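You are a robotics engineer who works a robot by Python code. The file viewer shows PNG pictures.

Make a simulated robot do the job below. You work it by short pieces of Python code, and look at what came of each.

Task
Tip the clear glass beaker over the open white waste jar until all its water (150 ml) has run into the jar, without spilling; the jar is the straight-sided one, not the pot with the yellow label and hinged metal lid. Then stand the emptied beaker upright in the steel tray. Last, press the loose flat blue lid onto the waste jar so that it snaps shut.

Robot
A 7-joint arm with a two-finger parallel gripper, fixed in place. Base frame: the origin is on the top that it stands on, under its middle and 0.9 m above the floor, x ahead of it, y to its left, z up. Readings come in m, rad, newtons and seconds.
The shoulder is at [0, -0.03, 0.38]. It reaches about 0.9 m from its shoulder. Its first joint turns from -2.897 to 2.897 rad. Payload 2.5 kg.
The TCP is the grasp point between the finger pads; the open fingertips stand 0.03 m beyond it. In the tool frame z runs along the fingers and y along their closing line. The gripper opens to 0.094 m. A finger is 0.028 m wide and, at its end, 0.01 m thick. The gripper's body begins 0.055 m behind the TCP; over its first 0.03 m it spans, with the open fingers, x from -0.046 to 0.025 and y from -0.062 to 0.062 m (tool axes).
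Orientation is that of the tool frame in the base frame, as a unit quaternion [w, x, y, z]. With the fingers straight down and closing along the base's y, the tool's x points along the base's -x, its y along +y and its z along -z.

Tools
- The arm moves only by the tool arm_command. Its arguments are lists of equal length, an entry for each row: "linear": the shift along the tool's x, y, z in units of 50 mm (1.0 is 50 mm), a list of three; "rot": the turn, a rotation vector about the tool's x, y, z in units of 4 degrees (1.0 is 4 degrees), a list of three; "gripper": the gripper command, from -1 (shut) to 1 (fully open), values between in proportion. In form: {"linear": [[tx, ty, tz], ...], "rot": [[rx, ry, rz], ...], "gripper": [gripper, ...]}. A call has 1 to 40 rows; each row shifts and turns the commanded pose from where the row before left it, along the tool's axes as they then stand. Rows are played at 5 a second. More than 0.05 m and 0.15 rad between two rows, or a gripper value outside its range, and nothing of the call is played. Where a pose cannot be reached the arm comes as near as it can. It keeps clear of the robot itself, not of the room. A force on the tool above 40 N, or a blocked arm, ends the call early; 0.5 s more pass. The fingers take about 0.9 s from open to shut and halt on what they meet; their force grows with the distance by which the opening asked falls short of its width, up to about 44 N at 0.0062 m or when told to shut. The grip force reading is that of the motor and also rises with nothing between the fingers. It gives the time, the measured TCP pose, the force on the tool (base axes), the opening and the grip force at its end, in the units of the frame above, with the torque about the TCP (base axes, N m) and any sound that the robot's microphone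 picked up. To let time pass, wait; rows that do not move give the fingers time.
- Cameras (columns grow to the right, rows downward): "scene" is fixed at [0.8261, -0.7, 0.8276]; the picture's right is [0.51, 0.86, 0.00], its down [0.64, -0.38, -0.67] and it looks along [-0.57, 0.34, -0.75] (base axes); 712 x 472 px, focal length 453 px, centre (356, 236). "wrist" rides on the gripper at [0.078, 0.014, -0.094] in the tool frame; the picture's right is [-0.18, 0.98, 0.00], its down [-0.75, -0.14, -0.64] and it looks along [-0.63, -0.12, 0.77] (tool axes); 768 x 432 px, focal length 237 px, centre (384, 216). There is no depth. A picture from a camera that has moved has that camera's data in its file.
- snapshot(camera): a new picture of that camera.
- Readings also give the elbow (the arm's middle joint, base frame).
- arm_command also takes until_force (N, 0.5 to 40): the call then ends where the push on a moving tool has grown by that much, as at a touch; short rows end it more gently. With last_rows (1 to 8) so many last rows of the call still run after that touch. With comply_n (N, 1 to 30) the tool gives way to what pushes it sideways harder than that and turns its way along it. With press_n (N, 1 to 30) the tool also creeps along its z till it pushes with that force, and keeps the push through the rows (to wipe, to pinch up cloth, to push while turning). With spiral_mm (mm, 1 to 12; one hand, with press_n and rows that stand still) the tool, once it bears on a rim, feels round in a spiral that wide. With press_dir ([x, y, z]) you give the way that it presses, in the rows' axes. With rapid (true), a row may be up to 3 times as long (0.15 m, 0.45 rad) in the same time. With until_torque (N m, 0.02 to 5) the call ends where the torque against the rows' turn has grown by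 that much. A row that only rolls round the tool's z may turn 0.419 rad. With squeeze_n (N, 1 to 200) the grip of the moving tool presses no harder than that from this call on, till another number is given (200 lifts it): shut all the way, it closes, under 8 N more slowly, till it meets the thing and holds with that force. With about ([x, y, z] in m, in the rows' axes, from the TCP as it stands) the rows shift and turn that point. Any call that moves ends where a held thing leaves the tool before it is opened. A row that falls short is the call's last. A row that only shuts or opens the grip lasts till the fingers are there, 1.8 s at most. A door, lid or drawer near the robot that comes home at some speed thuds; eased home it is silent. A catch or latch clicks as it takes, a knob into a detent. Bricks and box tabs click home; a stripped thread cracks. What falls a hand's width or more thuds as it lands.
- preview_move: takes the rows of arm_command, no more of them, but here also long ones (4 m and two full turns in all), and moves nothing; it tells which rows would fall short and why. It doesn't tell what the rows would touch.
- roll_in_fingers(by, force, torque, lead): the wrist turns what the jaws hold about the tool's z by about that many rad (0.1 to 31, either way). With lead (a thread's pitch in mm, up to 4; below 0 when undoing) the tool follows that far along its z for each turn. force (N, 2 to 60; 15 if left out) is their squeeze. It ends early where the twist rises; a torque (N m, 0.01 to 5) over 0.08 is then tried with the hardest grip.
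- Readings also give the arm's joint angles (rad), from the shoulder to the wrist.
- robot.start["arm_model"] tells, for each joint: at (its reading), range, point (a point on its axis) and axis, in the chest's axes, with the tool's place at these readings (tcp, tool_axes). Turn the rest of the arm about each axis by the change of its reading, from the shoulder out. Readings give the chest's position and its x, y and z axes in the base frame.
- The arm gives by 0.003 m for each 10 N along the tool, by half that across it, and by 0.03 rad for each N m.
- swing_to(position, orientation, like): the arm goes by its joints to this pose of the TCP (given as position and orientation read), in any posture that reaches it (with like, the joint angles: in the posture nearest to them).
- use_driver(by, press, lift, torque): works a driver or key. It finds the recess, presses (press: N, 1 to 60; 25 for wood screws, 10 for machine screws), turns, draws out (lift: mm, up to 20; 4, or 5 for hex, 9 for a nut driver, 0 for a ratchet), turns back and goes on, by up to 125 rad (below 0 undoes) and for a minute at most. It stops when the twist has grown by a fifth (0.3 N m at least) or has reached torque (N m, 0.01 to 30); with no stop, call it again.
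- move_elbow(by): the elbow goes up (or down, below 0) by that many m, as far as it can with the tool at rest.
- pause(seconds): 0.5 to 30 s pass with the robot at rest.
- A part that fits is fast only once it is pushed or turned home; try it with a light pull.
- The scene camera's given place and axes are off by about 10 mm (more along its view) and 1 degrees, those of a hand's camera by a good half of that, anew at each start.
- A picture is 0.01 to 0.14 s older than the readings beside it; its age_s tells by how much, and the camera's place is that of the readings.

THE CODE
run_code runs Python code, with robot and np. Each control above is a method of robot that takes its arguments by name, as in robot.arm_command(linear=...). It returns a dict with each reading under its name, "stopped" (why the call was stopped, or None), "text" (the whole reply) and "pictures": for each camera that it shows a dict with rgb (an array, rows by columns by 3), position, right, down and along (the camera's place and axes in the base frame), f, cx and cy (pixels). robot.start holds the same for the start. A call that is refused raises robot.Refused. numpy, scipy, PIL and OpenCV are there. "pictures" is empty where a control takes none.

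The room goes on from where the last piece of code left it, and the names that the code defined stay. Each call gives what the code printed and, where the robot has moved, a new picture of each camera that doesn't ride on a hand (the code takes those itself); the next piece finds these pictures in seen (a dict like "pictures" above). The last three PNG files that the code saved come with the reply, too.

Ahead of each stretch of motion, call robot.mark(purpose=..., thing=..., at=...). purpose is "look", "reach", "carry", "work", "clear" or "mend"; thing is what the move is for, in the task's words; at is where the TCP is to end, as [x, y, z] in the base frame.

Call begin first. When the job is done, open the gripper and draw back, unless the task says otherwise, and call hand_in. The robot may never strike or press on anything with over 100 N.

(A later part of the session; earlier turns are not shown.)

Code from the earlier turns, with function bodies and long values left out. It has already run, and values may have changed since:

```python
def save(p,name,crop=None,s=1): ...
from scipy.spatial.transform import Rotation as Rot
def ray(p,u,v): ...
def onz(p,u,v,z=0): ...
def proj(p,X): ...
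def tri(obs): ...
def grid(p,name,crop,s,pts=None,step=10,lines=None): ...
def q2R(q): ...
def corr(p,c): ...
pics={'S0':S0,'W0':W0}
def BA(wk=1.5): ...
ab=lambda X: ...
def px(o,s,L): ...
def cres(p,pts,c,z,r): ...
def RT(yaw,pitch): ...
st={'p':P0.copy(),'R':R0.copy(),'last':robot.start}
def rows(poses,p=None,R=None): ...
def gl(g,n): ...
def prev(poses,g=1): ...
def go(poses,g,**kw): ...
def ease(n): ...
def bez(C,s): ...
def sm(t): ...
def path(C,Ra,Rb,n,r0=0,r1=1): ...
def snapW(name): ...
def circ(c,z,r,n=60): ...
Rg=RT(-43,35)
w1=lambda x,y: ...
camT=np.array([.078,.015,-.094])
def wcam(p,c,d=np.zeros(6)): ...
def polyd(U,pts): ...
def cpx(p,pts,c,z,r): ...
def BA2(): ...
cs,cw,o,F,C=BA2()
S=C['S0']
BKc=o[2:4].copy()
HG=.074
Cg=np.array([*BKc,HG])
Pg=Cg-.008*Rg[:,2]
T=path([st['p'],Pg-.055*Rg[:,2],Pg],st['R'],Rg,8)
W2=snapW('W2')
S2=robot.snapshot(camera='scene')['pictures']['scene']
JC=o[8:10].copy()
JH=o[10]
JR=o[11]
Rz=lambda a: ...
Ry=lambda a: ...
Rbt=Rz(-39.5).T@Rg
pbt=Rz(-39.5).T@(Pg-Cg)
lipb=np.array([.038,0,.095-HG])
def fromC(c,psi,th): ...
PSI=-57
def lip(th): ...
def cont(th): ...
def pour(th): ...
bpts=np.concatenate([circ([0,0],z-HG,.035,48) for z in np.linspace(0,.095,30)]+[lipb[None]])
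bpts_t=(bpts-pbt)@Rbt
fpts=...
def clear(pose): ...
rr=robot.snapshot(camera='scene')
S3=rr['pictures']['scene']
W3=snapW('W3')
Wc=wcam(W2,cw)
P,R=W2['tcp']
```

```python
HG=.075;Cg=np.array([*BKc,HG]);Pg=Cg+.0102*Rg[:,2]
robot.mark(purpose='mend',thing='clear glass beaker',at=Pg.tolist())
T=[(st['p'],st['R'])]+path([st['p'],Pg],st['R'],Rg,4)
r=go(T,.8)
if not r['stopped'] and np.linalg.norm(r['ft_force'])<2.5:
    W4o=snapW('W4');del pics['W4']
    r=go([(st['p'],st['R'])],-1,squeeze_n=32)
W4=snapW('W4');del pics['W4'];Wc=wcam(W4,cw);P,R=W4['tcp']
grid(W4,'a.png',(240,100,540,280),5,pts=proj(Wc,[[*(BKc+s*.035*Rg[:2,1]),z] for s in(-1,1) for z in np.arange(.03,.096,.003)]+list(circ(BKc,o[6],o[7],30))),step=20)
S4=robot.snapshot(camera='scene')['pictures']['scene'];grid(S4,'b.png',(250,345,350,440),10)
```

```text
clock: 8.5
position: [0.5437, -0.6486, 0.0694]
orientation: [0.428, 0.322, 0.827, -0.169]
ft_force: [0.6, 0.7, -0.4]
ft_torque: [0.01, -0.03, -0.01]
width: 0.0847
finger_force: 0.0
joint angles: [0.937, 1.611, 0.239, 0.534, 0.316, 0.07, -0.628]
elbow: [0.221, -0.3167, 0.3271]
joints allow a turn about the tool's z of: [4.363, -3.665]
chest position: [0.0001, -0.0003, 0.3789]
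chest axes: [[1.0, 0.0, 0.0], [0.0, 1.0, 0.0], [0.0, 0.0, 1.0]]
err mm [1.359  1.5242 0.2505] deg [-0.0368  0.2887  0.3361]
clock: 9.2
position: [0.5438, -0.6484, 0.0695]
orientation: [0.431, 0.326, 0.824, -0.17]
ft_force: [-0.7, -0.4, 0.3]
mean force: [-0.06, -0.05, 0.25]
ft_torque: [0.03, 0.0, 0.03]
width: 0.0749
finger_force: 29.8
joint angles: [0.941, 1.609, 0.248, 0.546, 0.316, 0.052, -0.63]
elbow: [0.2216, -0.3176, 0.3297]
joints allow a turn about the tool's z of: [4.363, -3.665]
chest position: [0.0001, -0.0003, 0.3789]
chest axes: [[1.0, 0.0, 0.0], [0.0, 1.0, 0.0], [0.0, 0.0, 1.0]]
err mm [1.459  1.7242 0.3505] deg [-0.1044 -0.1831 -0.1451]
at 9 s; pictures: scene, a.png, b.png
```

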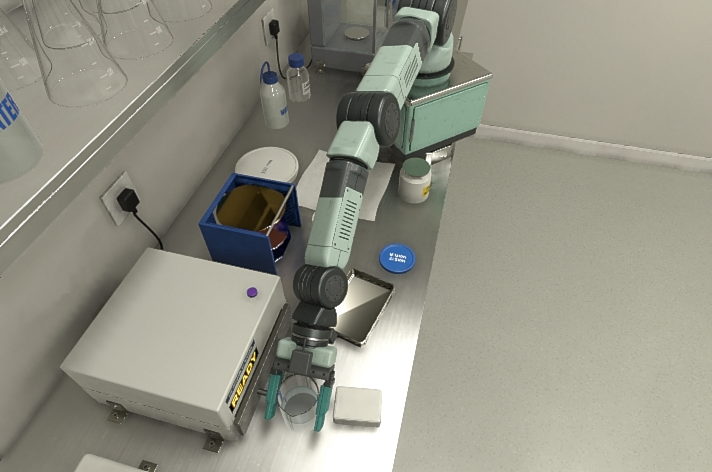

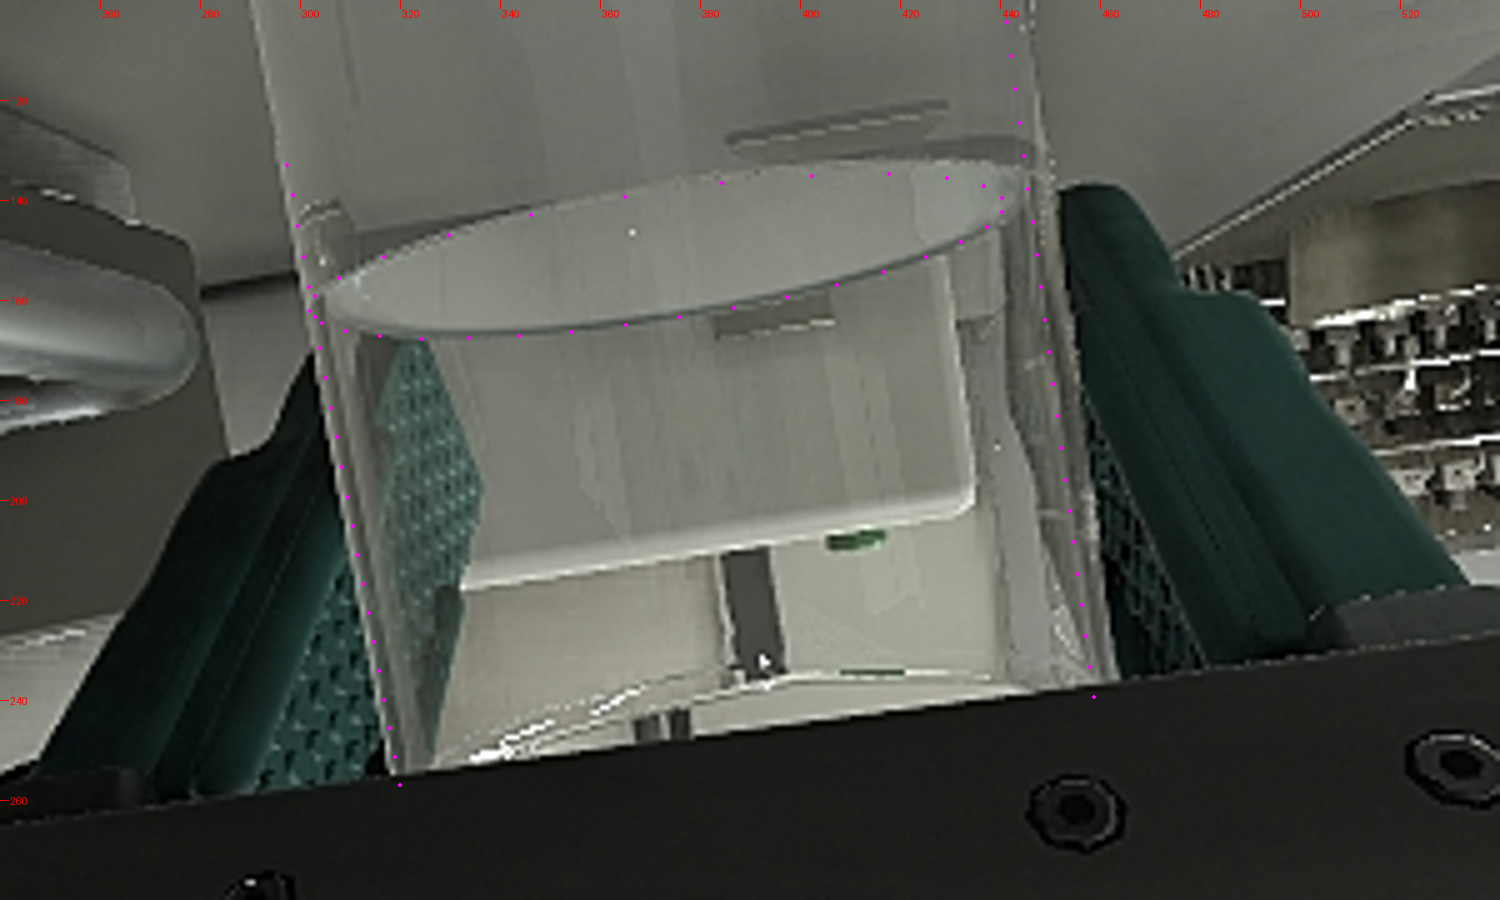

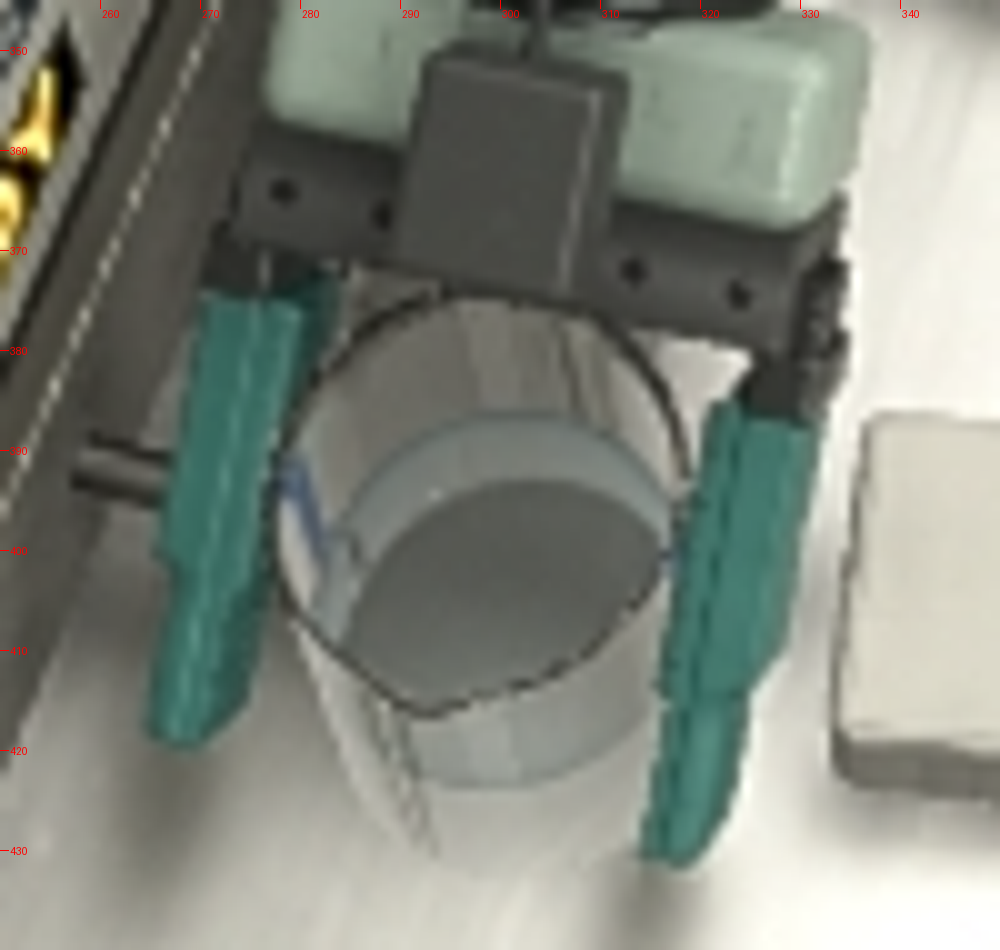

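```python
st['p'],st['R']=st['mp'],st['mR']
Rbt=Rz(-39.5).T@Rg;pbt=Rz(-39.5).T@(Pg-Cg);lipb=np.array([.038,0,.095-HG])
bpts=np.concatenate([circ([0,0],z-HG,.035,48) for z in np.linspace(0,.095,30)]+[lipb[None]]+[circ([0,0],-HG,r,24) for r in(.01,.02)])
bpts_t=(bpts-pbt)@Rbt
fpts=np.array([[x,s*y,z] for x in np.linspace(-.014,.014,6) for s in(-1,1) for y in (.0375,.043,.05) for z in np.linspace(-.055,.03,15)])
def lip(th):
    off=np.interp(th,[30,50,70,90,112],[-.018,-.013,-.012,-.009,-.005]);h=np.interp(th,[30,40,50,60,70,80,90,112],[.080,.054,.037,.027,.021,.017,.015,.015])
    return np.array([*JC,JH+h])+Rz(PSI)[:,0]*off
for th in (30,40,50,55,60,70,80,90,100,112): print(th,ab(cont(th)),clear(pour(th)))
AB=lambda a,b,z:np.array([(a+b)/2**.5,(b-a)/2**.5,z])
C0=st['p']-(Pg-Cg)
ctrl=[C0,C0+[0,0,.16],AB(.78,-.055,.2),AB(.5,-.08,.22),AB(.385,-.115,.235),cont(30)]
n=28
cc=[p for p,_ in path(ctrl,np.eye(3),np.eye(3),n)]
t=np.arange(1,n+1)/n
Tc=[fromC(c,-39.5+(PSI+39.5)*sm((u-.12)/.8),30*sm((u-.42)/.58)) for c,u in zip(cc,t)]
for c,p in zip(cc,Tc): print(ab(c),clear(p),'wrist dist %.3f'%np.linalg.norm(p[0]-.205*p[1][:,2]-[0,-.03,.379]),'cam',ab(p[0]+p[1]@camT))
print('acc',np.linalg.norm(np.diff([C0,C0]+cc+[cc[-1]],2,axis=0),axis=1).max()/.04)
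prev(Tc+[pour(th) for th in (40,50,60,70,80,90,100,112)],-1)
```

```text
30 [ 0.3815 -0.1283  0.1755] [0.0242 0.0459]
40 [ 0.3849 -0.129   0.157 ] [0.0192 0.0275]
50 [ 0.3895 -0.13    0.1471] [0.0142 0.0155]
55 [ 0.3913 -0.1304  0.1455] [0.0138 0.014 ]
60 [ 0.3934 -0.1308  0.1438] [0.0128 0.0132]
70 [ 0.3983 -0.1319  0.1437] [0.0132 0.0143]
80 [ 0.4051 -0.1333  0.1448] [0.0147 0.0153]
90 [ 0.4128 -0.1349  0.1469] [0.015  0.0169]
100 [ 0.4213 -0.1368  0.1498] [0.015 0.02 ]
112 [ 0.432  -0.139   0.1516] [0.015  0.0244]
[ 0.8347 -0.0743  0.0771] [0.3245 0.3111] wrist dist 0.684 cam [ 0.7208 -0.0632  0.0613]
[ 0.8346 -0.0742  0.0824] [0.3244 0.3111] wrist dist 0.682 cam [ 0.7208 -0.0632  0.0665]
[ 0.8344 -0.0742  0.091 ] [0.3242 0.3111] wrist dist 0.680 cam [ 0.7206 -0.0631  0.0752]
[ 0.8338 -0.074   0.103 ] [0.3236 0.3111] wrist dist 0.676 cam [ 0.72   -0.0629  0.0872]
[ 0.8322 -0.0737  0.1181] [0.3221 0.3109] wrist dist 0.671 cam [ 0.7184 -0.0621  0.1022]
[ 0.8285 -0.073   0.1358] [0.3185 0.3096] wrist dist 0.663 cam [ 0.7148 -0.0607  0.12  ]
[ 0.8205 -0.0721  0.155 ] [0.3108 0.3055] wrist dist 0.652 cam [ 0.7069 -0.0586  0.1392]
[ 0.8057 -0.071   0.1729] [0.2965 0.2958] wrist dist 0.634 cam [ 0.6923 -0.0561  0.1571]
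[ 0.7841 -0.0703  0.1865] [0.276  0.2798] wrist dist 0.611 cam [ 0.671  -0.0538  0.1707]
[ 0.7584 -0.0704  0.1957] [0.2517 0.2596] wrist dist 0.584 cam [ 0.6455 -0.052   0.1799]
[ 0.7301 -0.0711  0.202 ] [0.225  0.2372] wrist dist 0.555 cam [ 0.6176 -0.0508  0.1862]
[ 0.7004 -0.0726  0.2064] [0.1969 0.2142] wrist dist 0.525 cam [ 0.5882 -0.0501  0.1906]
[ 0.6697 -0.0746  0.2096] [0.1678 0.1922] wrist dist 0.495 cam [ 0.5579 -0.0499  0.1947]
[ 0.6386 -0.0772  0.212 ] [0.1381 0.1728] wrist dist 0.466 cam [ 0.5271 -0.0502  0.1992]
[ 0.6075 -0.0802  0.2137] [0.1092 0.1553] wrist dist 0.438 cam [ 0.4963 -0.051   0.204 ]
[ 0.5769 -0.0837  0.2149] [0.0829 0.1361] wrist dist 0.412 cam [ 0.4659 -0.0522  0.2091]
[ 0.547  -0.0876  0.2157] [0.0625 0.1151] wrist dist 0.388 cam [ 0.4366 -0.0539  0.2143]
[ 0.5184 -0.0918  0.2159] [0.0518 0.0963] wrist dist 0.365 cam [ 0.4087 -0.056   0.2196]
[ 0.4913 -0.0963  0.2155] [0.0456 0.085 ] wrist dist 0.345 cam [ 0.3826 -0.0585  0.2245]
[ 0.4662 -0.101   0.2144] [0.0398 0.0813] wrist dist 0.328 cam [ 0.3587 -0.0615  0.2289]
[ 0.4434 -0.1058  0.2124] [0.0364 0.0787] wrist dist 0.314 cam [ 0.3373 -0.0649  0.2322]
[ 0.4234 -0.1107  0.2092] [0.0328 0.0751] wrist dist 0.303 cam [ 0.3188 -0.0687  0.2342]
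[ 0.4066 -0.1156  0.2045] [0.0279 0.07  ] wrist dist 0.294 cam [ 0.3036 -0.0727  0.2342]
[ 0.3938 -0.1202  0.1979] [0.0245 0.0645] wrist dist 0.290 cam [ 0.2923 -0.0768  0.2318]
[ 0.386  -0.124   0.1898] [0.025  0.0581] wrist dist 0.289 cam [ 0.2858 -0.0805  0.2272]
[ 0.3826 -0.1266  0.1822] [0.0255 0.0517] wrist dist 0.291 cam [ 0.2834 -0.0831  0.2224]
[ 0.3817 -0.1279  0.1772] [0.0246 0.0474] wrist dist 0.294 cam [ 0.2832 -0.0846  0.2191]
[ 0.3815 -0.1283  0.1755] [0.0242 0.0459] wrist dist 0.295 cam [ 0.2833 -0.085   0.218 ]
acc 0.20001062378043116
n 36 max step mm 31.476151419776556 max rad 0.2094395102393197
every row is in reach
at 9 s; pictures: scene
```

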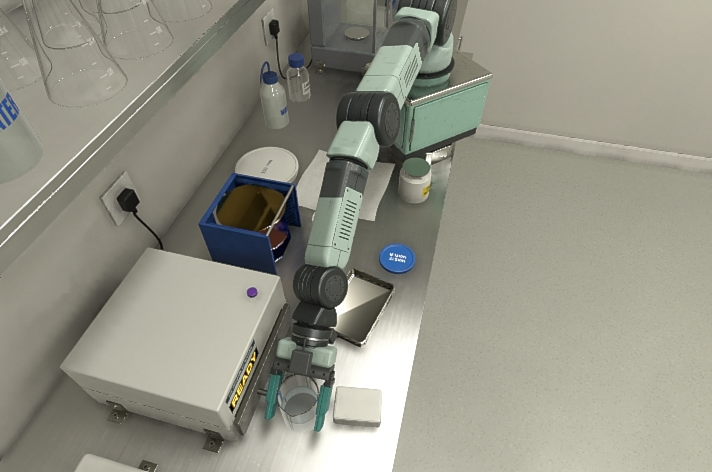

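```python
for z in (.35,.4,.45,.5,.55,.6): print(z,ab(onz(S,0,277,z)),ab(onz(S,265,0,z)))
print('wall foot',ab(onz(S,165,238,0)),ab(onz(S,0,462,0)))
print('cassette',ab(onz(S,301,227)),[ab(onz(S,295,184,z)) for z in (.13,.14,.15)],ab(onz(S,268,237,.14)))
for z in (.45,.5,.55,.6): print(z,np.linalg.norm(onz(S,45,92,z)-onz(S,127,80,z)))
```

```text
0.35 [ 0.8765 -0.447   0.35  ] [-0.0208 -0.4432  0.35  ]
0.4 [ 0.8987 -0.3913  0.4   ] [ 0.0939 -0.3879  0.4   ]
0.45 [ 0.9209 -0.3357  0.45  ] [ 0.2086 -0.3327  0.45  ]
0.5 [ 0.9431 -0.28    0.5   ] [ 0.3233 -0.2774  0.5   ]
0.55 [ 0.9653 -0.2243  0.55  ] [ 0.438  -0.2221  0.55  ]
0.6 [ 0.9874 -0.1687  0.6   ] [ 0.5527 -0.1668  0.6   ]
wall foot [ 0.5223 -0.5371  0.    ] [ 1.0429 -0.5471  0.    ]
cassette [ 0.4042 -0.2307  0.    ] [array([ 0.3905, -0.2372,  0.13  ]), array([ 0.4004, -0.2325,  0.14  ]), array([ 0.4104, -0.2278,  0.15  ])] [ 0.5622 -0.2318  0.14  ]
0.45 0.12020077186884634
0.5 0.1045908439313452
0.55 0.08898091599384399
0.6 0.0733709880563429
at 9 s; pictures: none, as the robot has not moved
```

```python
robot.mark(purpose='carry',thing='clear glass beaker',at=Tc[-1][0].tolist())
r=go(Tc,-1)
print('elbow',ab(r['elbow']))
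W5=snapW('W5');del pics['W5'];Wc=wcam(W5,cw);P,R=W5['tcp']
def bkc(P,R,z,r=.035,n=30): return P+((circ([0,0],z-HG,r,n)-pbt)@Rbt)@R.T
def lipw(P,R): return P+R@Rbt.T@(lipb-pbt)
def show(Wp,crop=(200,0,560,280),sc=(270,130,400,275)):
    Wc=wcam(Wp,cw);P,R=Wp['tcp']
    X=np.r_[circ(JC,JH,JR,40),bkc(P,R,.095),bkc(P,R,.003,.034),lipw(P,R)[None]]
    grid(Wp,'a.png',crop,4,pts=proj(Wc,X),step=20)
    Sp=robot.snapshot(camera='scene')['pictures']['scene'];grid(Sp,'b.png',sc,7,pts=proj(S,X));return Sp
S5=show(W5)
```

```text
clock: 15.1
position: [0.1805, -0.3678, 0.1672]
orientation: [0.178, 0.484, 0.848, -0.121]
ft_force: [0.8, -0.6, -2.1]
ft_torque: [-0.09, -0.05, -0.01]
width: 0.0749
finger_force: 29.8
joint angles: [1.311, 0.569, 0.267, 2.478, 0.417, -0.356, -0.506]
elbow: [0.0653, -0.2469, 0.6689]
joints allow a turn about the tool's z of: [5.061, -4.887]
chest position: [0.0001, -0.0003, 0.3789]
chest axes: [[1.0, 0.0, 0.0], [0.0, 1.0, 0.0], [0.0, 0.0, 1.0]]
err mm [-0.4748 -3.3934  0.8956] deg [0.1484 0.2447 0.1778]
elbow [ 0.2208 -0.1284  0.6689]
at 15 s; pictures: scene, a.png, b.png
```

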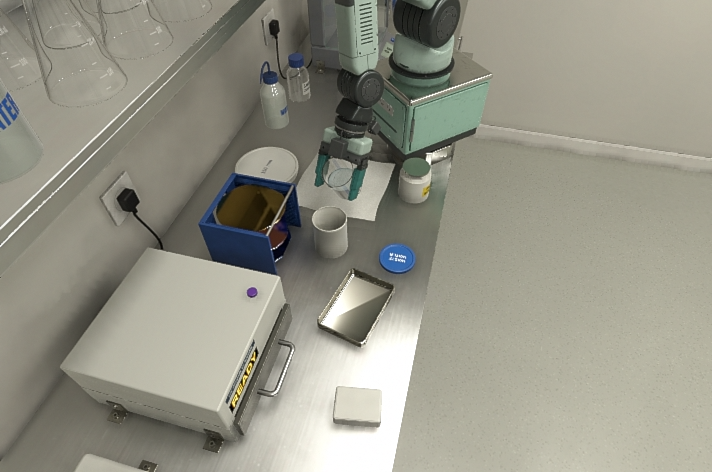

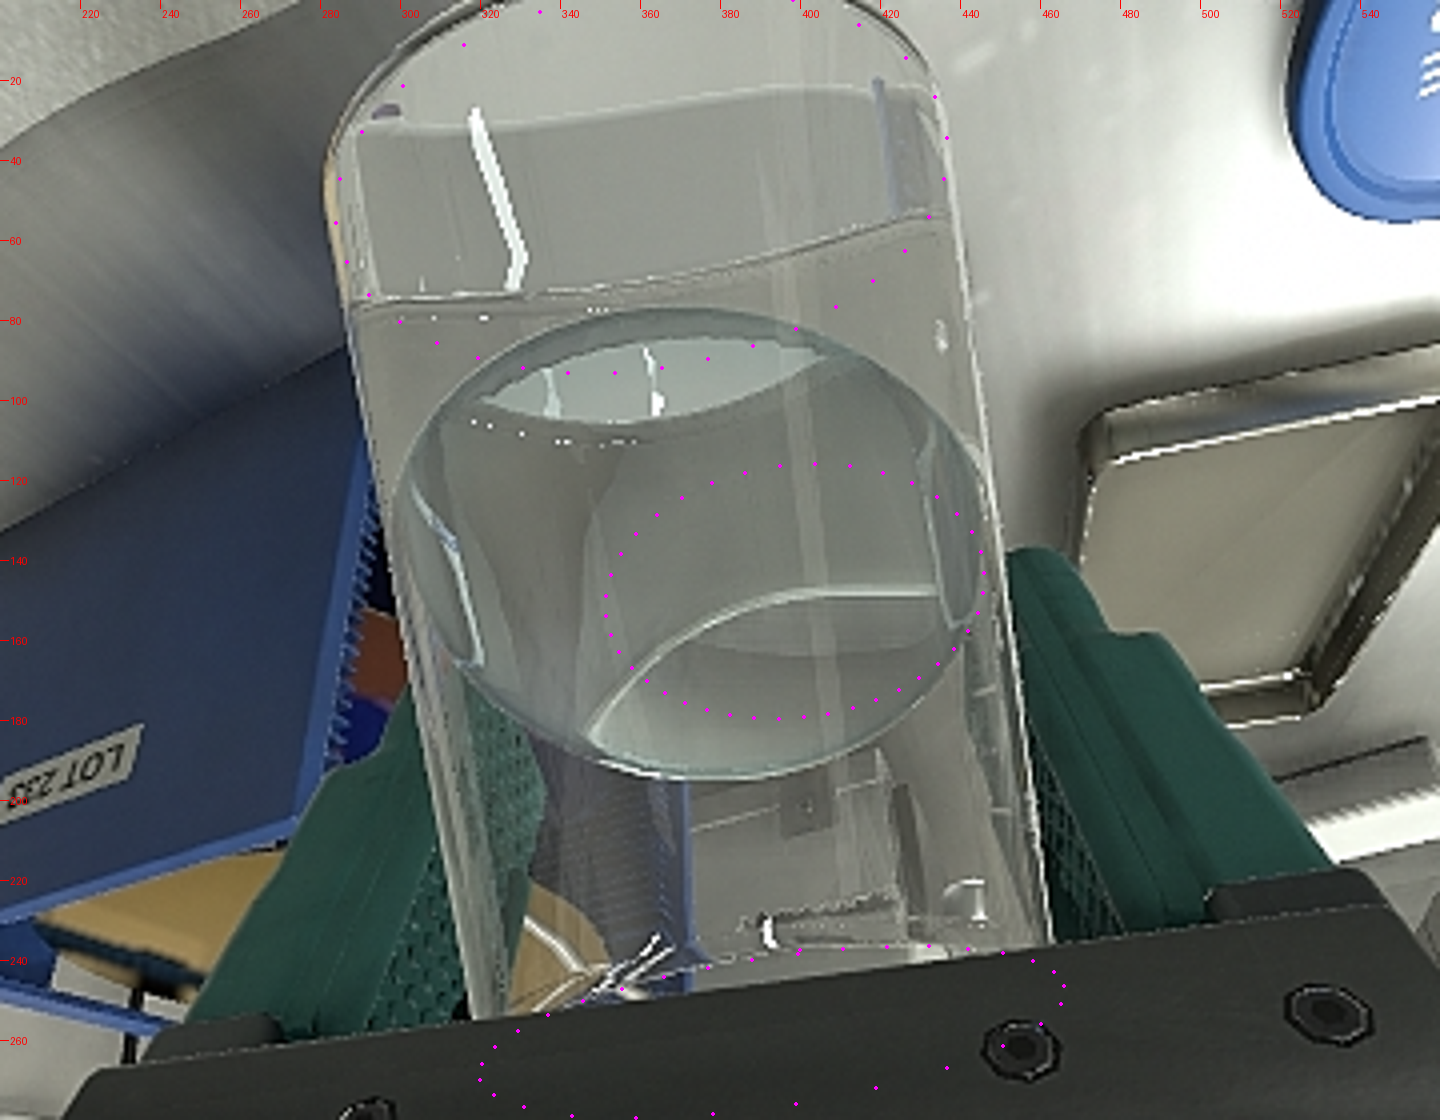

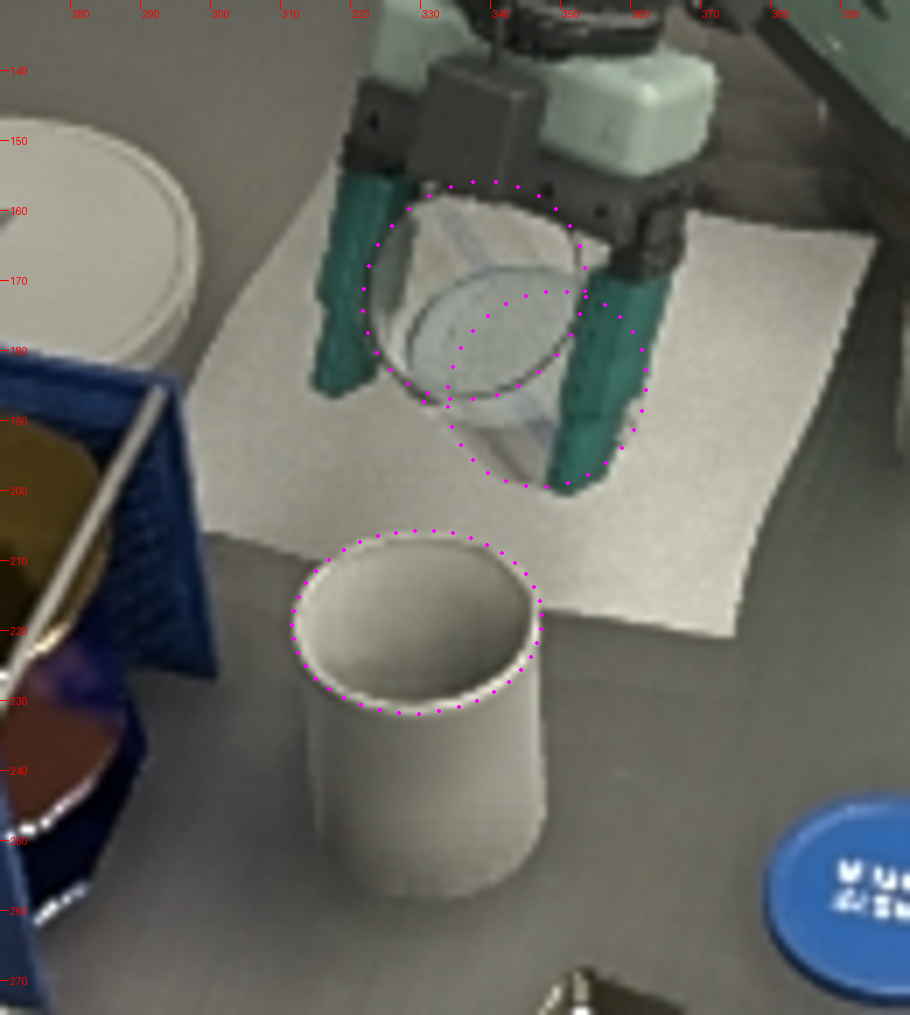

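```python
Pm,Rm=W4['tcp'];Dr=Rg@Rm.T
pc=Pg+Dr@(st['p']-Pm);Rc=Dr@st['R'];print('vs kept command',1e3*(st['mp']-pc))
st['p'],st['R']=pc,Rc
T=[pour(30+15*s) for s in ease(7)]
robot.mark(purpose='work',thing='clear glass beaker',at=pour(112)[0].tolist())
r=go(T,-1);print('elbow',ab(r['elbow']))
W6=snapW('W6');del pics['W6'];S6=show(W6)
print('lip rel jar',Rz(PSI).T@(lipw(*W6['tcp'])-[*JC,JH]))
```

```text
vs kept command [ 1.3902 -0.5717 -0.4308]
clock: 16.8
position: [0.1846, -0.3675, 0.1412]
orientation: [0.066, 0.49, 0.867, -0.062]
ft_force: [-1.1, -0.5, -1.6]
ft_torque: [-0.05, -0.03, -0.07]
width: 0.0749
finger_force: 29.8
joint angles: [0.967, 0.635, -0.096, 2.306, 0.599, 0.03, -0.607]
elbow: [0.136, -0.2334, 0.6517]
joints allow a turn about the tool's z of: [4.363, -4.363]
chest position: [0.0001, -0.0003, 0.3789]
chest axes: [[1.0, 0.0, 0.0], [0.0, 1.0, 0.0], [0.0, 0.0, 1.0]]
err mm [ 1.9315 -0.4854 -0.8554] deg [-0.03   -0.0405  0.314 ]
elbow [ 0.2612 -0.0689  0.6517]
lip rel jar [-0.0128  0.0016  0.0447]
at 18 s; pictures: scene, a.png, b.png
```

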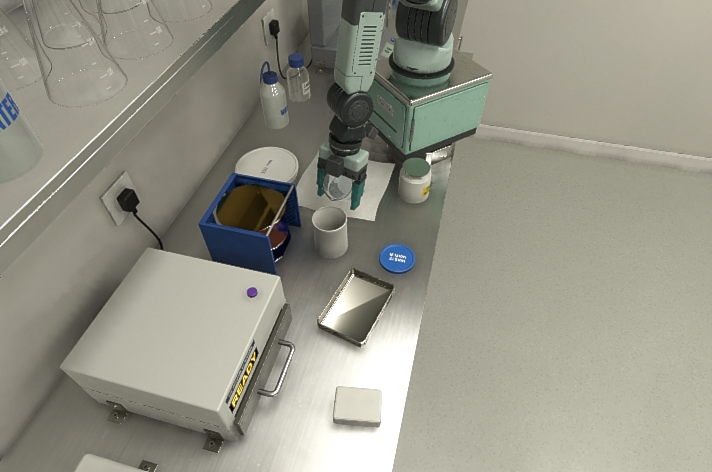

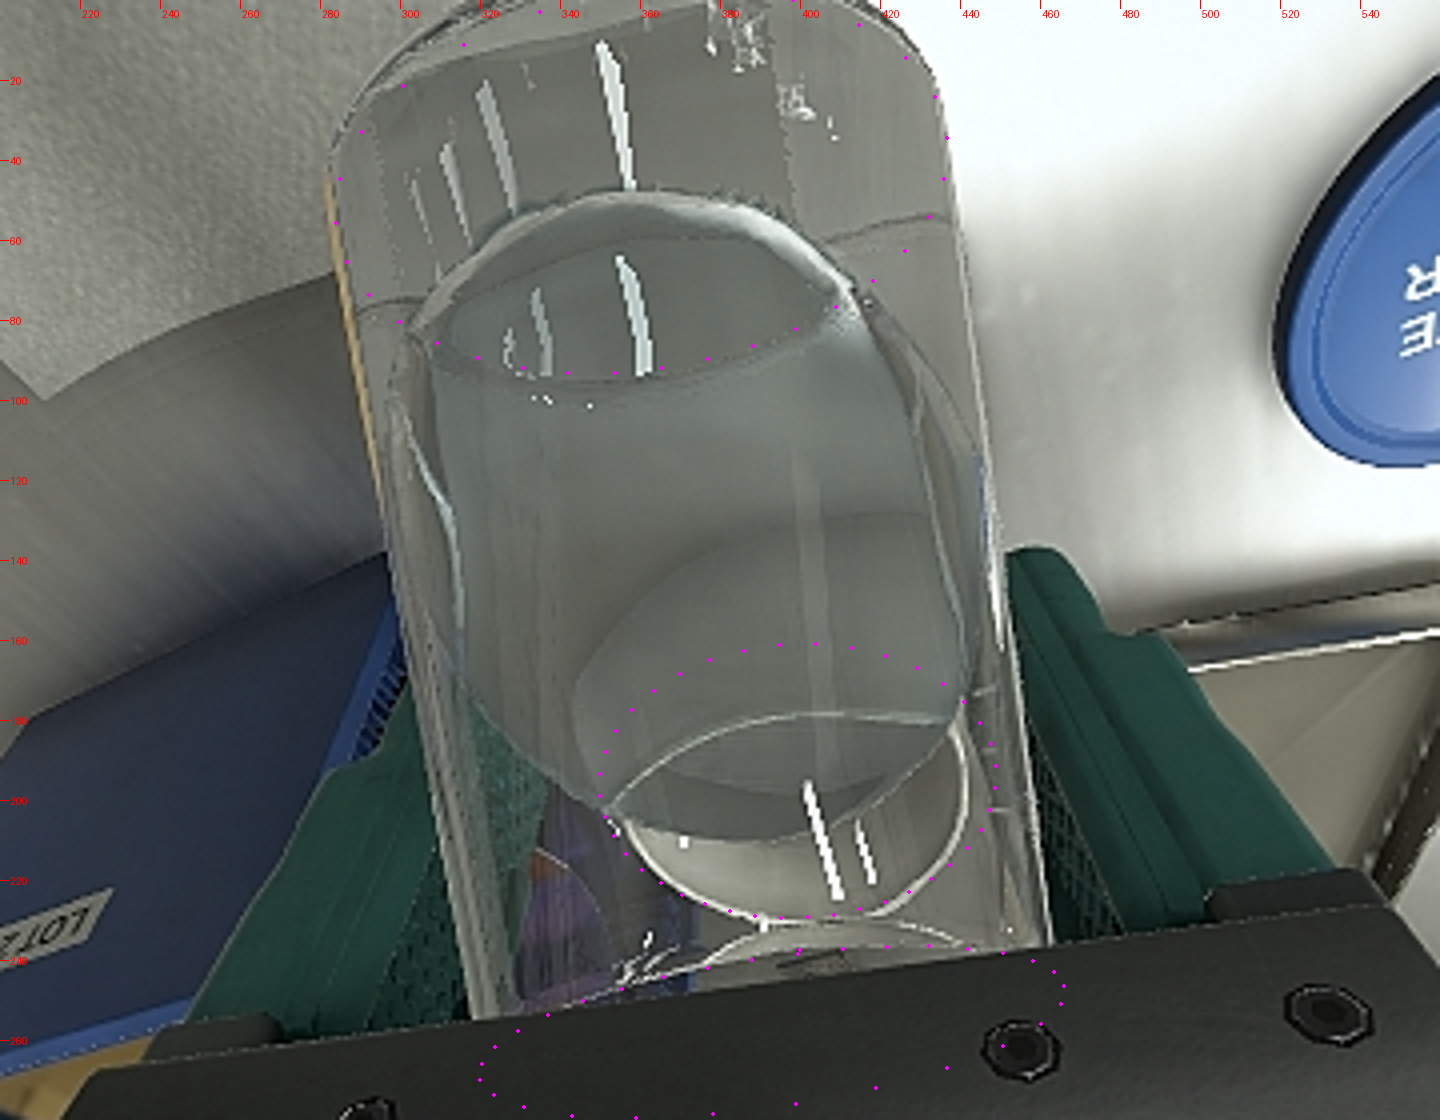

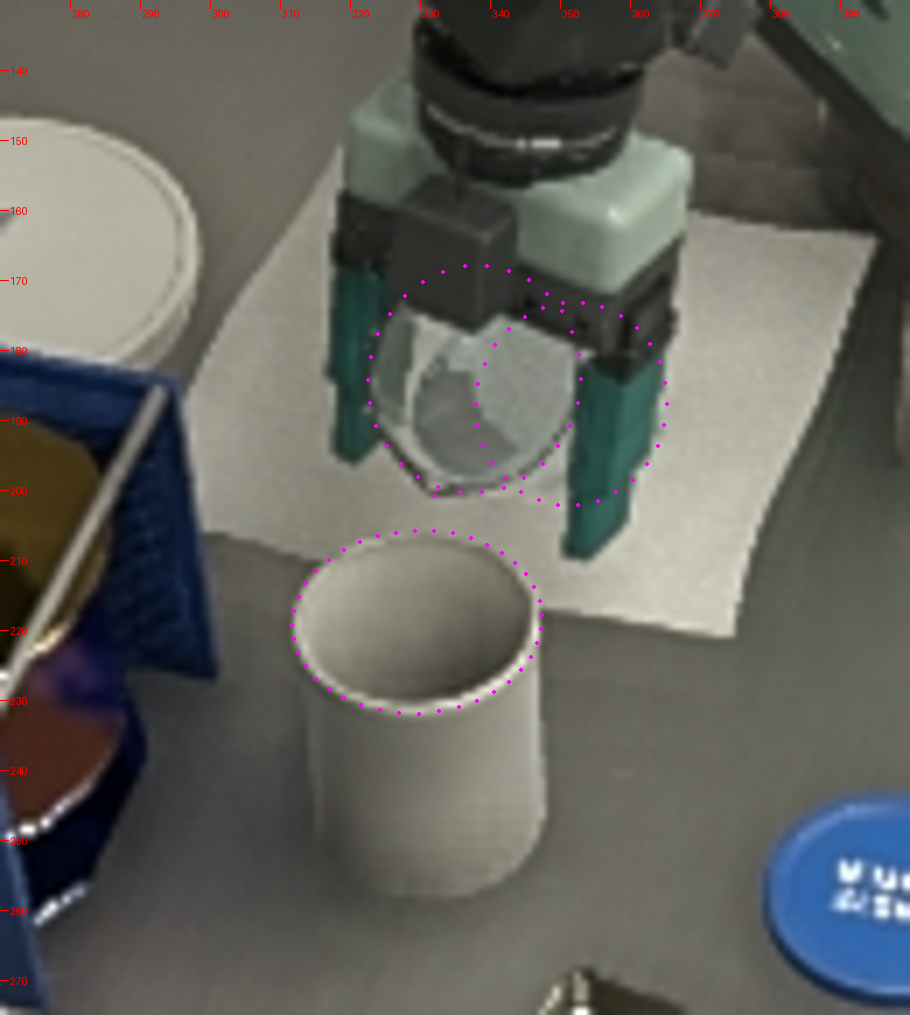

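```python
ths=np.interp(np.arange(1,41),[0,1,3,34,36,39,40],[45,46.2,50,92,97,107.5,109])
T=[pour(t) for t in ths]
robot.mark(purpose='work',thing='clear glass beaker',at=T[-1][0].tolist())
r=go(T,-1);print('elbow',ab(r['elbow']))
r2=robot.pause(seconds=2);print(r2['text'])
W7=snapW('W7');del pics['W7'];S7=show(W7,crop=(180,0,580,280))
print('lip rel jar',Rz(PSI).T@(lipw(*W7['tcp'])-[*JC,JH]))
```

```text
clock: 26.1
position: [0.2025, -0.3943, 0.1435]
orientation: [-0.414, 0.428, 0.781, 0.187]
ft_force: [0.1, 0.0, -1.1]
ft_torque: [-0.01, -0.05, 0.02]
width: 0.0744
finger_force: 28.7
joint angles: [0.754, 1.213, -0.473, 1.312, 0.248, 1.641, -0.274]
elbow: [0.2466, -0.2852, 0.4788]
joints allow a turn about the tool's z of: [3.84, -3.665]
chest position: [0.0001, -0.0003, 0.3789]
chest axes: [[1.0, 0.0, 0.0], [0.0, 1.0, 0.0], [0.0, 0.0, 1.0]]
err mm [ 1.7654  0.5341 -1.8219] deg [-0.2006  0.1827  0.236 ]
elbow [ 0.376  -0.0273  0.4788]
clock: 28.5
position: [0.2024, -0.3943, 0.1432]
orientation: [-0.414, 0.428, 0.782, 0.187]
ft_force: [0.7, 0.2, -1.5]
mean force: [-0.04, -0.19, -0.99]
ft_torque: [-0.03, 0.0, 0.03]
width: 0.0744
finger_force: 28.6
joint angles: [0.754, 1.213, -0.473, 1.314, 0.248, 1.639, -0.274]
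elbow: [0.2466, -0.2852, 0.4788]
chest position: [0.0001, -0.0003, 0.3789]
chest axes: [[1.0, 0.0, 0.0], [0.0, 1.0, 0.0], [0.0, 0.0, 1.0]]
lip rel jar [-0.005   0.0017  0.0132]
at 29 s; pictures: scene, a.png, b.png
```

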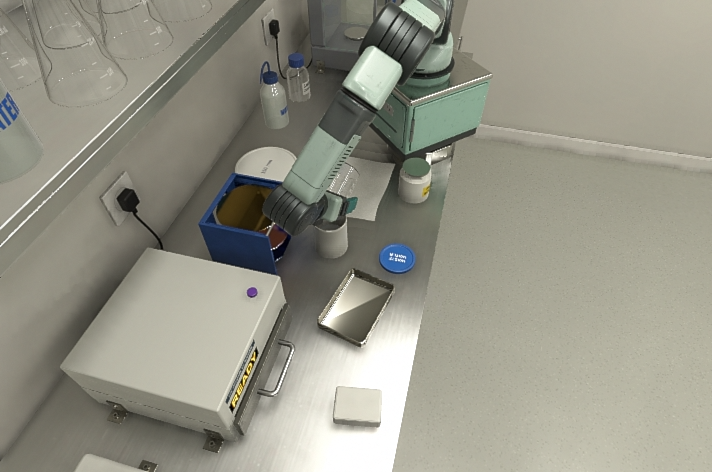

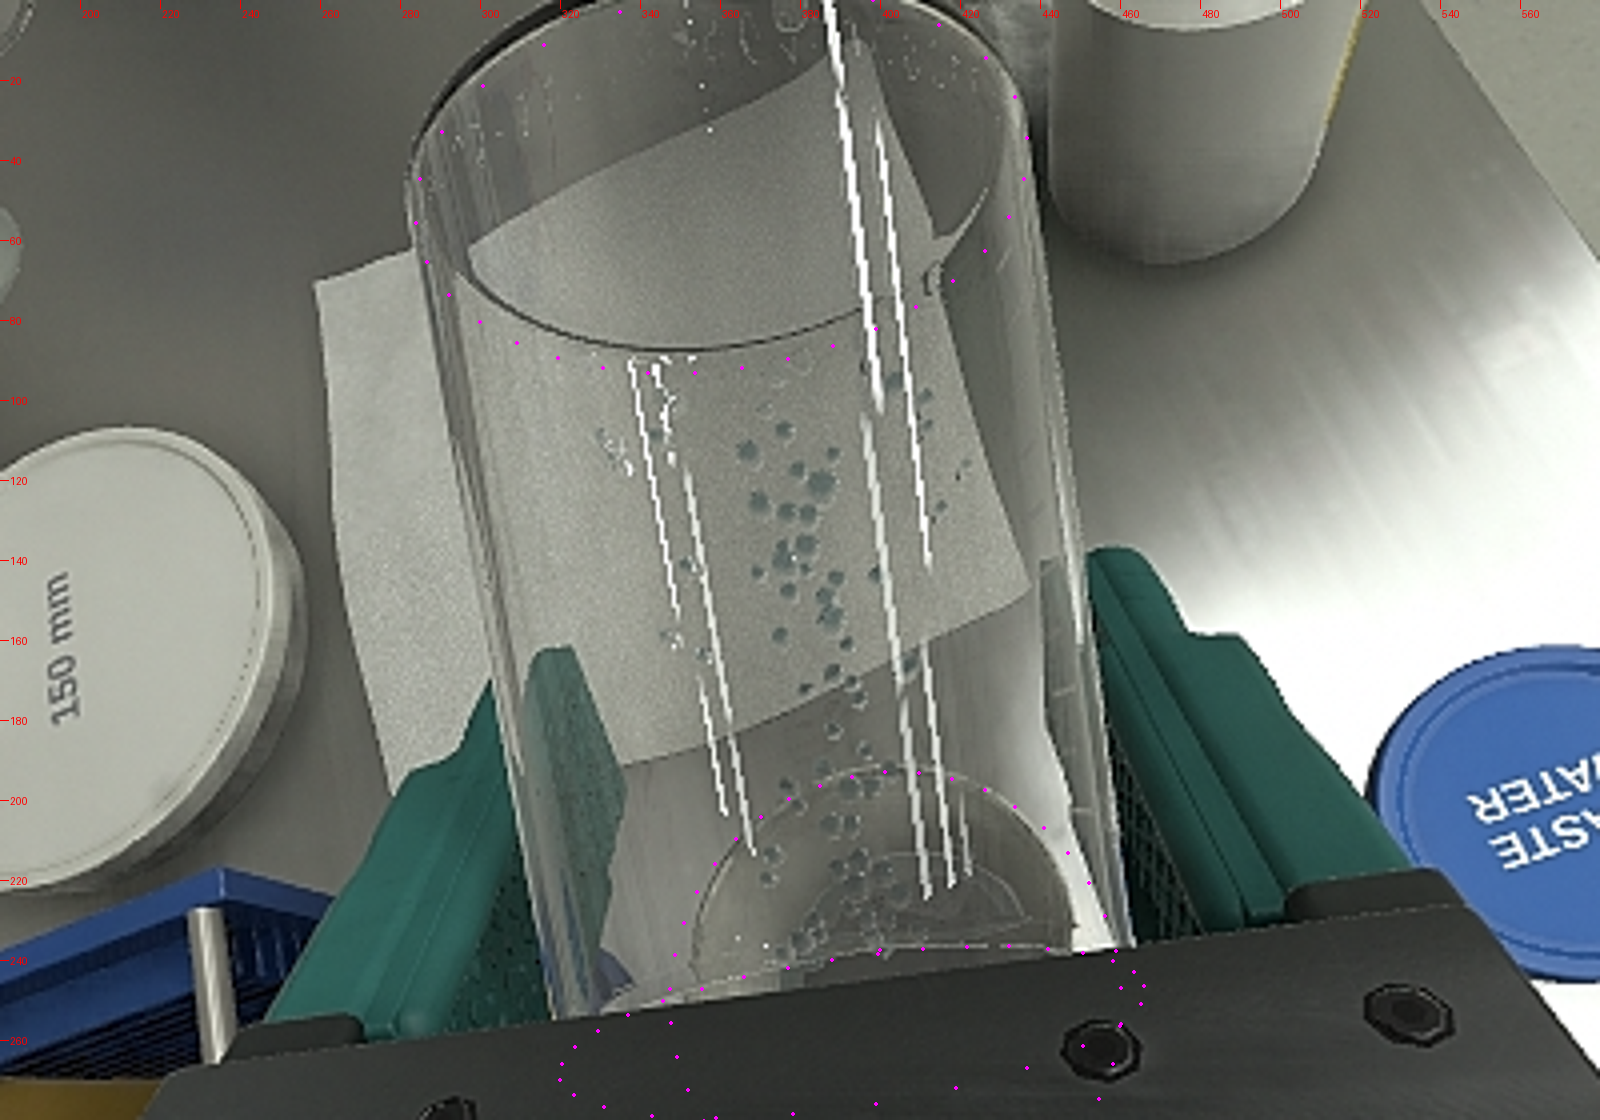

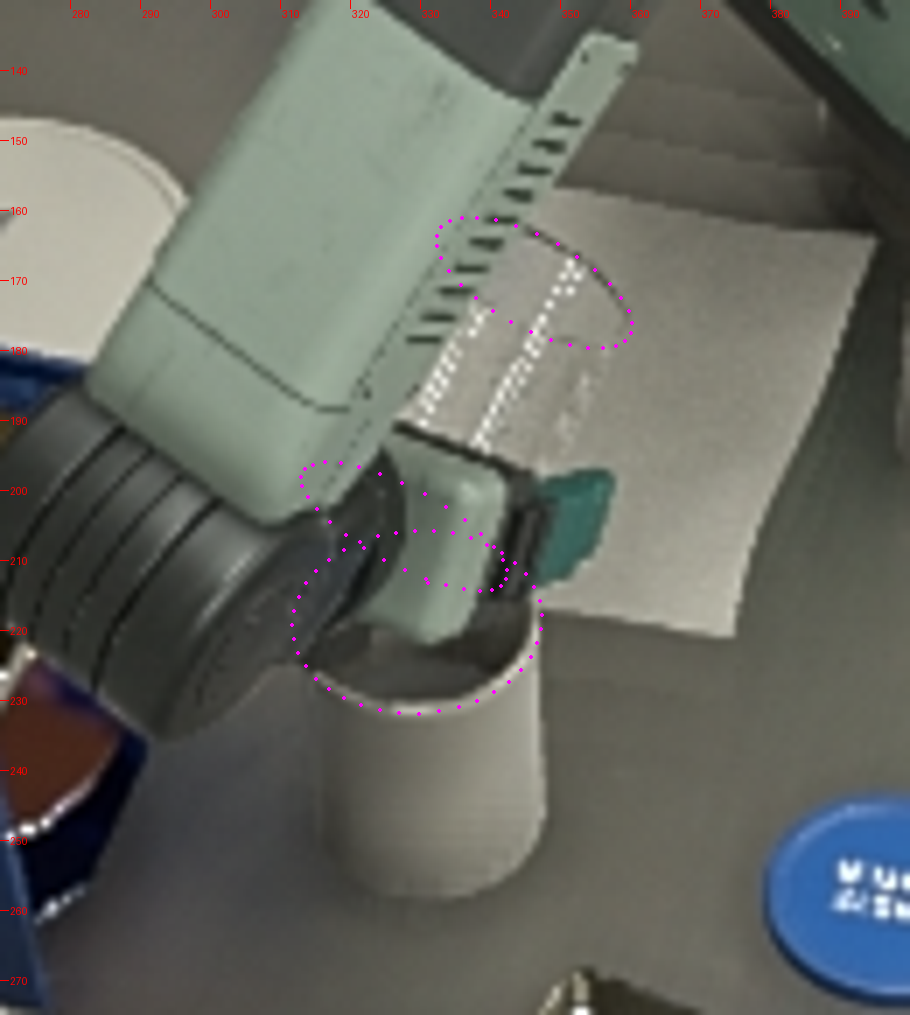

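```python
TC=np.mean([F[k] for k in('t1','t2','t3','t4')],0);print(TC)
Cend=np.array([TC[0],TC[1],HG+.014])
c0=cont(109)
ctrl=[c0,c0+[0,0,.05],AB(.53,-.07,.22),Cend+[0,0,.11],Cend]
n=21;t=np.arange(1,n+1)/n
cc=[p for p,_ in path(ctrl,np.eye(3),np.eye(3),n)]
w=np.array([2,5,7,8,8,8,8,8,8,8,8,8,7,6,5,3.5,1.5,0,0,0,0]);tt=109*(1-np.cumsum(w)/w.sum())
Tt=[fromC(c,PSI,th) for c,th in zip(cc,tt)]
for c,p,th in zip(cc,Tt,tt): print(round(th),ab(c),clear(p),'low %.3f'%(p[0]+bpts_t@p[1].T)[:,2].min(),'lip',Rz(PSI).T@(lipw(*p)-[*JC,JH]),'cam',ab(p[0]+p[1]@camT))
prev(Tt,-1)
```

```text
[ 0.3934 -0.4458  0.0182]
107 [ 0.4293 -0.1384  0.1529] [0.0168 0.0235] low 0.111 lip [-0.004   0.      0.0168] cam [ 0.4512 -0.1207  0.2649]
102 [ 0.4299 -0.1381  0.1575] [0.0223 0.0251] low 0.116 lip [0.0001 0.0005 0.0223] cam [ 0.4421 -0.1183  0.2706]
95 [ 0.4322 -0.1365  0.1647] [0.0312 0.0293] low 0.125 lip [0.007  0.0025 0.0312] cam [ 0.4309 -0.1138  0.2779]
87 [ 0.4375 -0.133   0.173 ] [0.0423 0.0358] low 0.134 lip [0.0167 0.0071 0.0423] cam [ 0.4208 -0.1071  0.2843]
79 [ 0.446  -0.1273  0.1812] [0.0432 0.0438] low 0.133 lip [0.0288 0.0144 0.0538] cam [ 0.4144 -0.0982  0.2884]
71 [ 0.4575 -0.1198  0.1882] [0.039  0.0541] low 0.131 lip [0.0429 0.0242 0.0649] cam [ 0.4117 -0.0876  0.2892]
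63 [ 0.4714 -0.1108  0.1937] [0.0349 0.0602] low 0.128 lip [0.0584 0.0358 0.0751] cam [ 0.4123 -0.0758  0.2865]
55 [ 0.4871 -0.1007  0.1973] [0.0323 0.0651] low 0.126 lip [0.0747 0.0489 0.0837] cam [ 0.4159 -0.0632  0.2801]
47 [ 0.504  -0.09    0.1985] [0.0325 0.0651] low 0.122 lip [0.0915 0.063  0.0905] cam [ 0.4224 -0.0503  0.2699]
39 [ 0.5217 -0.079   0.1971] [0.0379 0.0681] low 0.117 lip [0.108  0.0773 0.0949] cam [ 0.4311 -0.0374  0.2554]
31 [ 0.5392 -0.0683  0.1923] [0.0459 0.0771] low 0.110 lip [0.1237 0.0914 0.096 ] cam [ 0.4416 -0.0252  0.2366]
23 [ 0.5554 -0.0586  0.1838] [0.0561 0.0895] low 0.101 lip [0.1375 0.1043 0.0935] cam [ 0.4529 -0.0144  0.2131]
16 [ 0.5692 -0.0506  0.1716] [0.0702 0.0998] low 0.090 lip [0.1485 0.1151 0.0865] cam [ 0.4639 -0.0058  0.1873]
10 [ 0.5794 -0.0447  0.1567] [0.0854 0.1011] low 0.077 lip [0.1562 0.1229 0.076 ] cam [0.4732 0.0003 0.1606]
5 [ 0.5861 -0.041   0.1411] [0.0971 0.0958] low 0.063 lip [0.1606 0.128  0.0639] cam [0.4799 0.004  0.1352]
2 [ 0.59   -0.0388  0.1264] [0.1045 0.0882] low 0.050 lip [0.1629 0.1309 0.0515] cam [0.4844 0.006  0.1135]
0 [ 0.5921 -0.0377  0.1134] [0.1081 0.0833] low 0.038 lip [0.1642 0.1324 0.0396] cam [0.4868 0.0071 0.0976]
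0 [ 0.593  -0.0372  0.103 ] [0.1092 0.0806] low 0.028 lip [0.165  0.1331 0.0291] cam [0.4877 0.0075 0.0871]
0 [ 0.5933 -0.037   0.0953] [0.1096 0.0791] low 0.020 lip [0.1653 0.1333 0.0214] cam [0.4881 0.0077 0.0794]
0 [ 0.5934 -0.037   0.0906] [0.1096 0.0783] low 0.016 lip [0.1653 0.1334 0.0167] cam [0.4882 0.0078 0.0747]
0 [ 0.5934 -0.037   0.089 ] [0.1096 0.0782] low 0.014 lip [0.1653 0.1334 0.0151] cam [0.4882 0.0078 0.0732]
n 21 max step mm 21.91146677404639 max rad 0.13962634015954653
every row is in reach
at 29 s; pictures: scene
```

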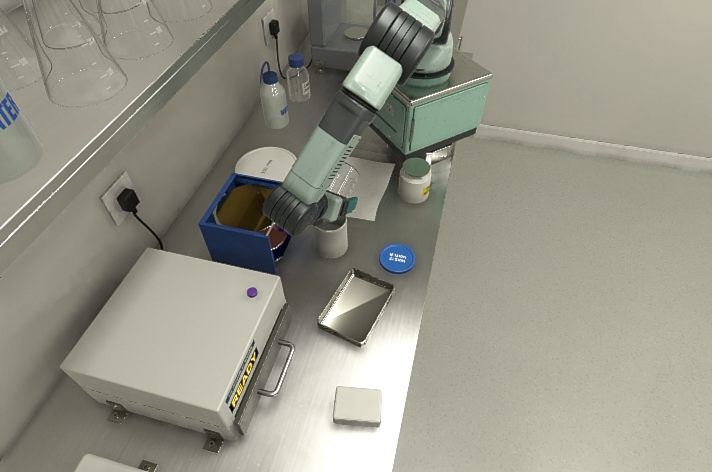

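```python
Pset=fromC([TC[0],TC[1],HG+.001],PSI,0)
robot.mark(purpose='carry',thing='emptied beaker',at=Pset[0].tolist())
r=go(Tt,-1);print('elbow',ab(r['elbow']))
W8=snapW('W8');del pics['W8'];S8=show(W8,crop=(180,0,580,280),sc=(290,200,430,360))
```

```text
clock: 32.9
position: [0.3985, -0.4525, 0.0831]
orientation: [0.4, 0.444, 0.767, -0.233]
ft_force: [-0.6, -1.2, -0.4]
ft_torque: [0.0, 0.01, -0.01]
width: 0.0744
finger_force: 28.2
joint angles: [0.819, 1.093, 0.119, 1.925, 0.393, -0.878, -0.182]
elbow: [0.2384, -0.2757, 0.5145]
joints allow a turn about the tool's z of: [4.712, -5.236]
chest position: [0.0001, -0.0003, 0.3789]
chest axes: [[1.0, 0.0, 0.0], [0.0, 1.0, 0.0], [0.0, 0.0, 1.0]]
err mm [ 0.9431  0.5351 -0.0495] deg [-0.2012  0.032   0.3024]
elbow [ 0.3635 -0.0264  0.5145]
at 33 s; pictures: scene, a.png, b.png
```

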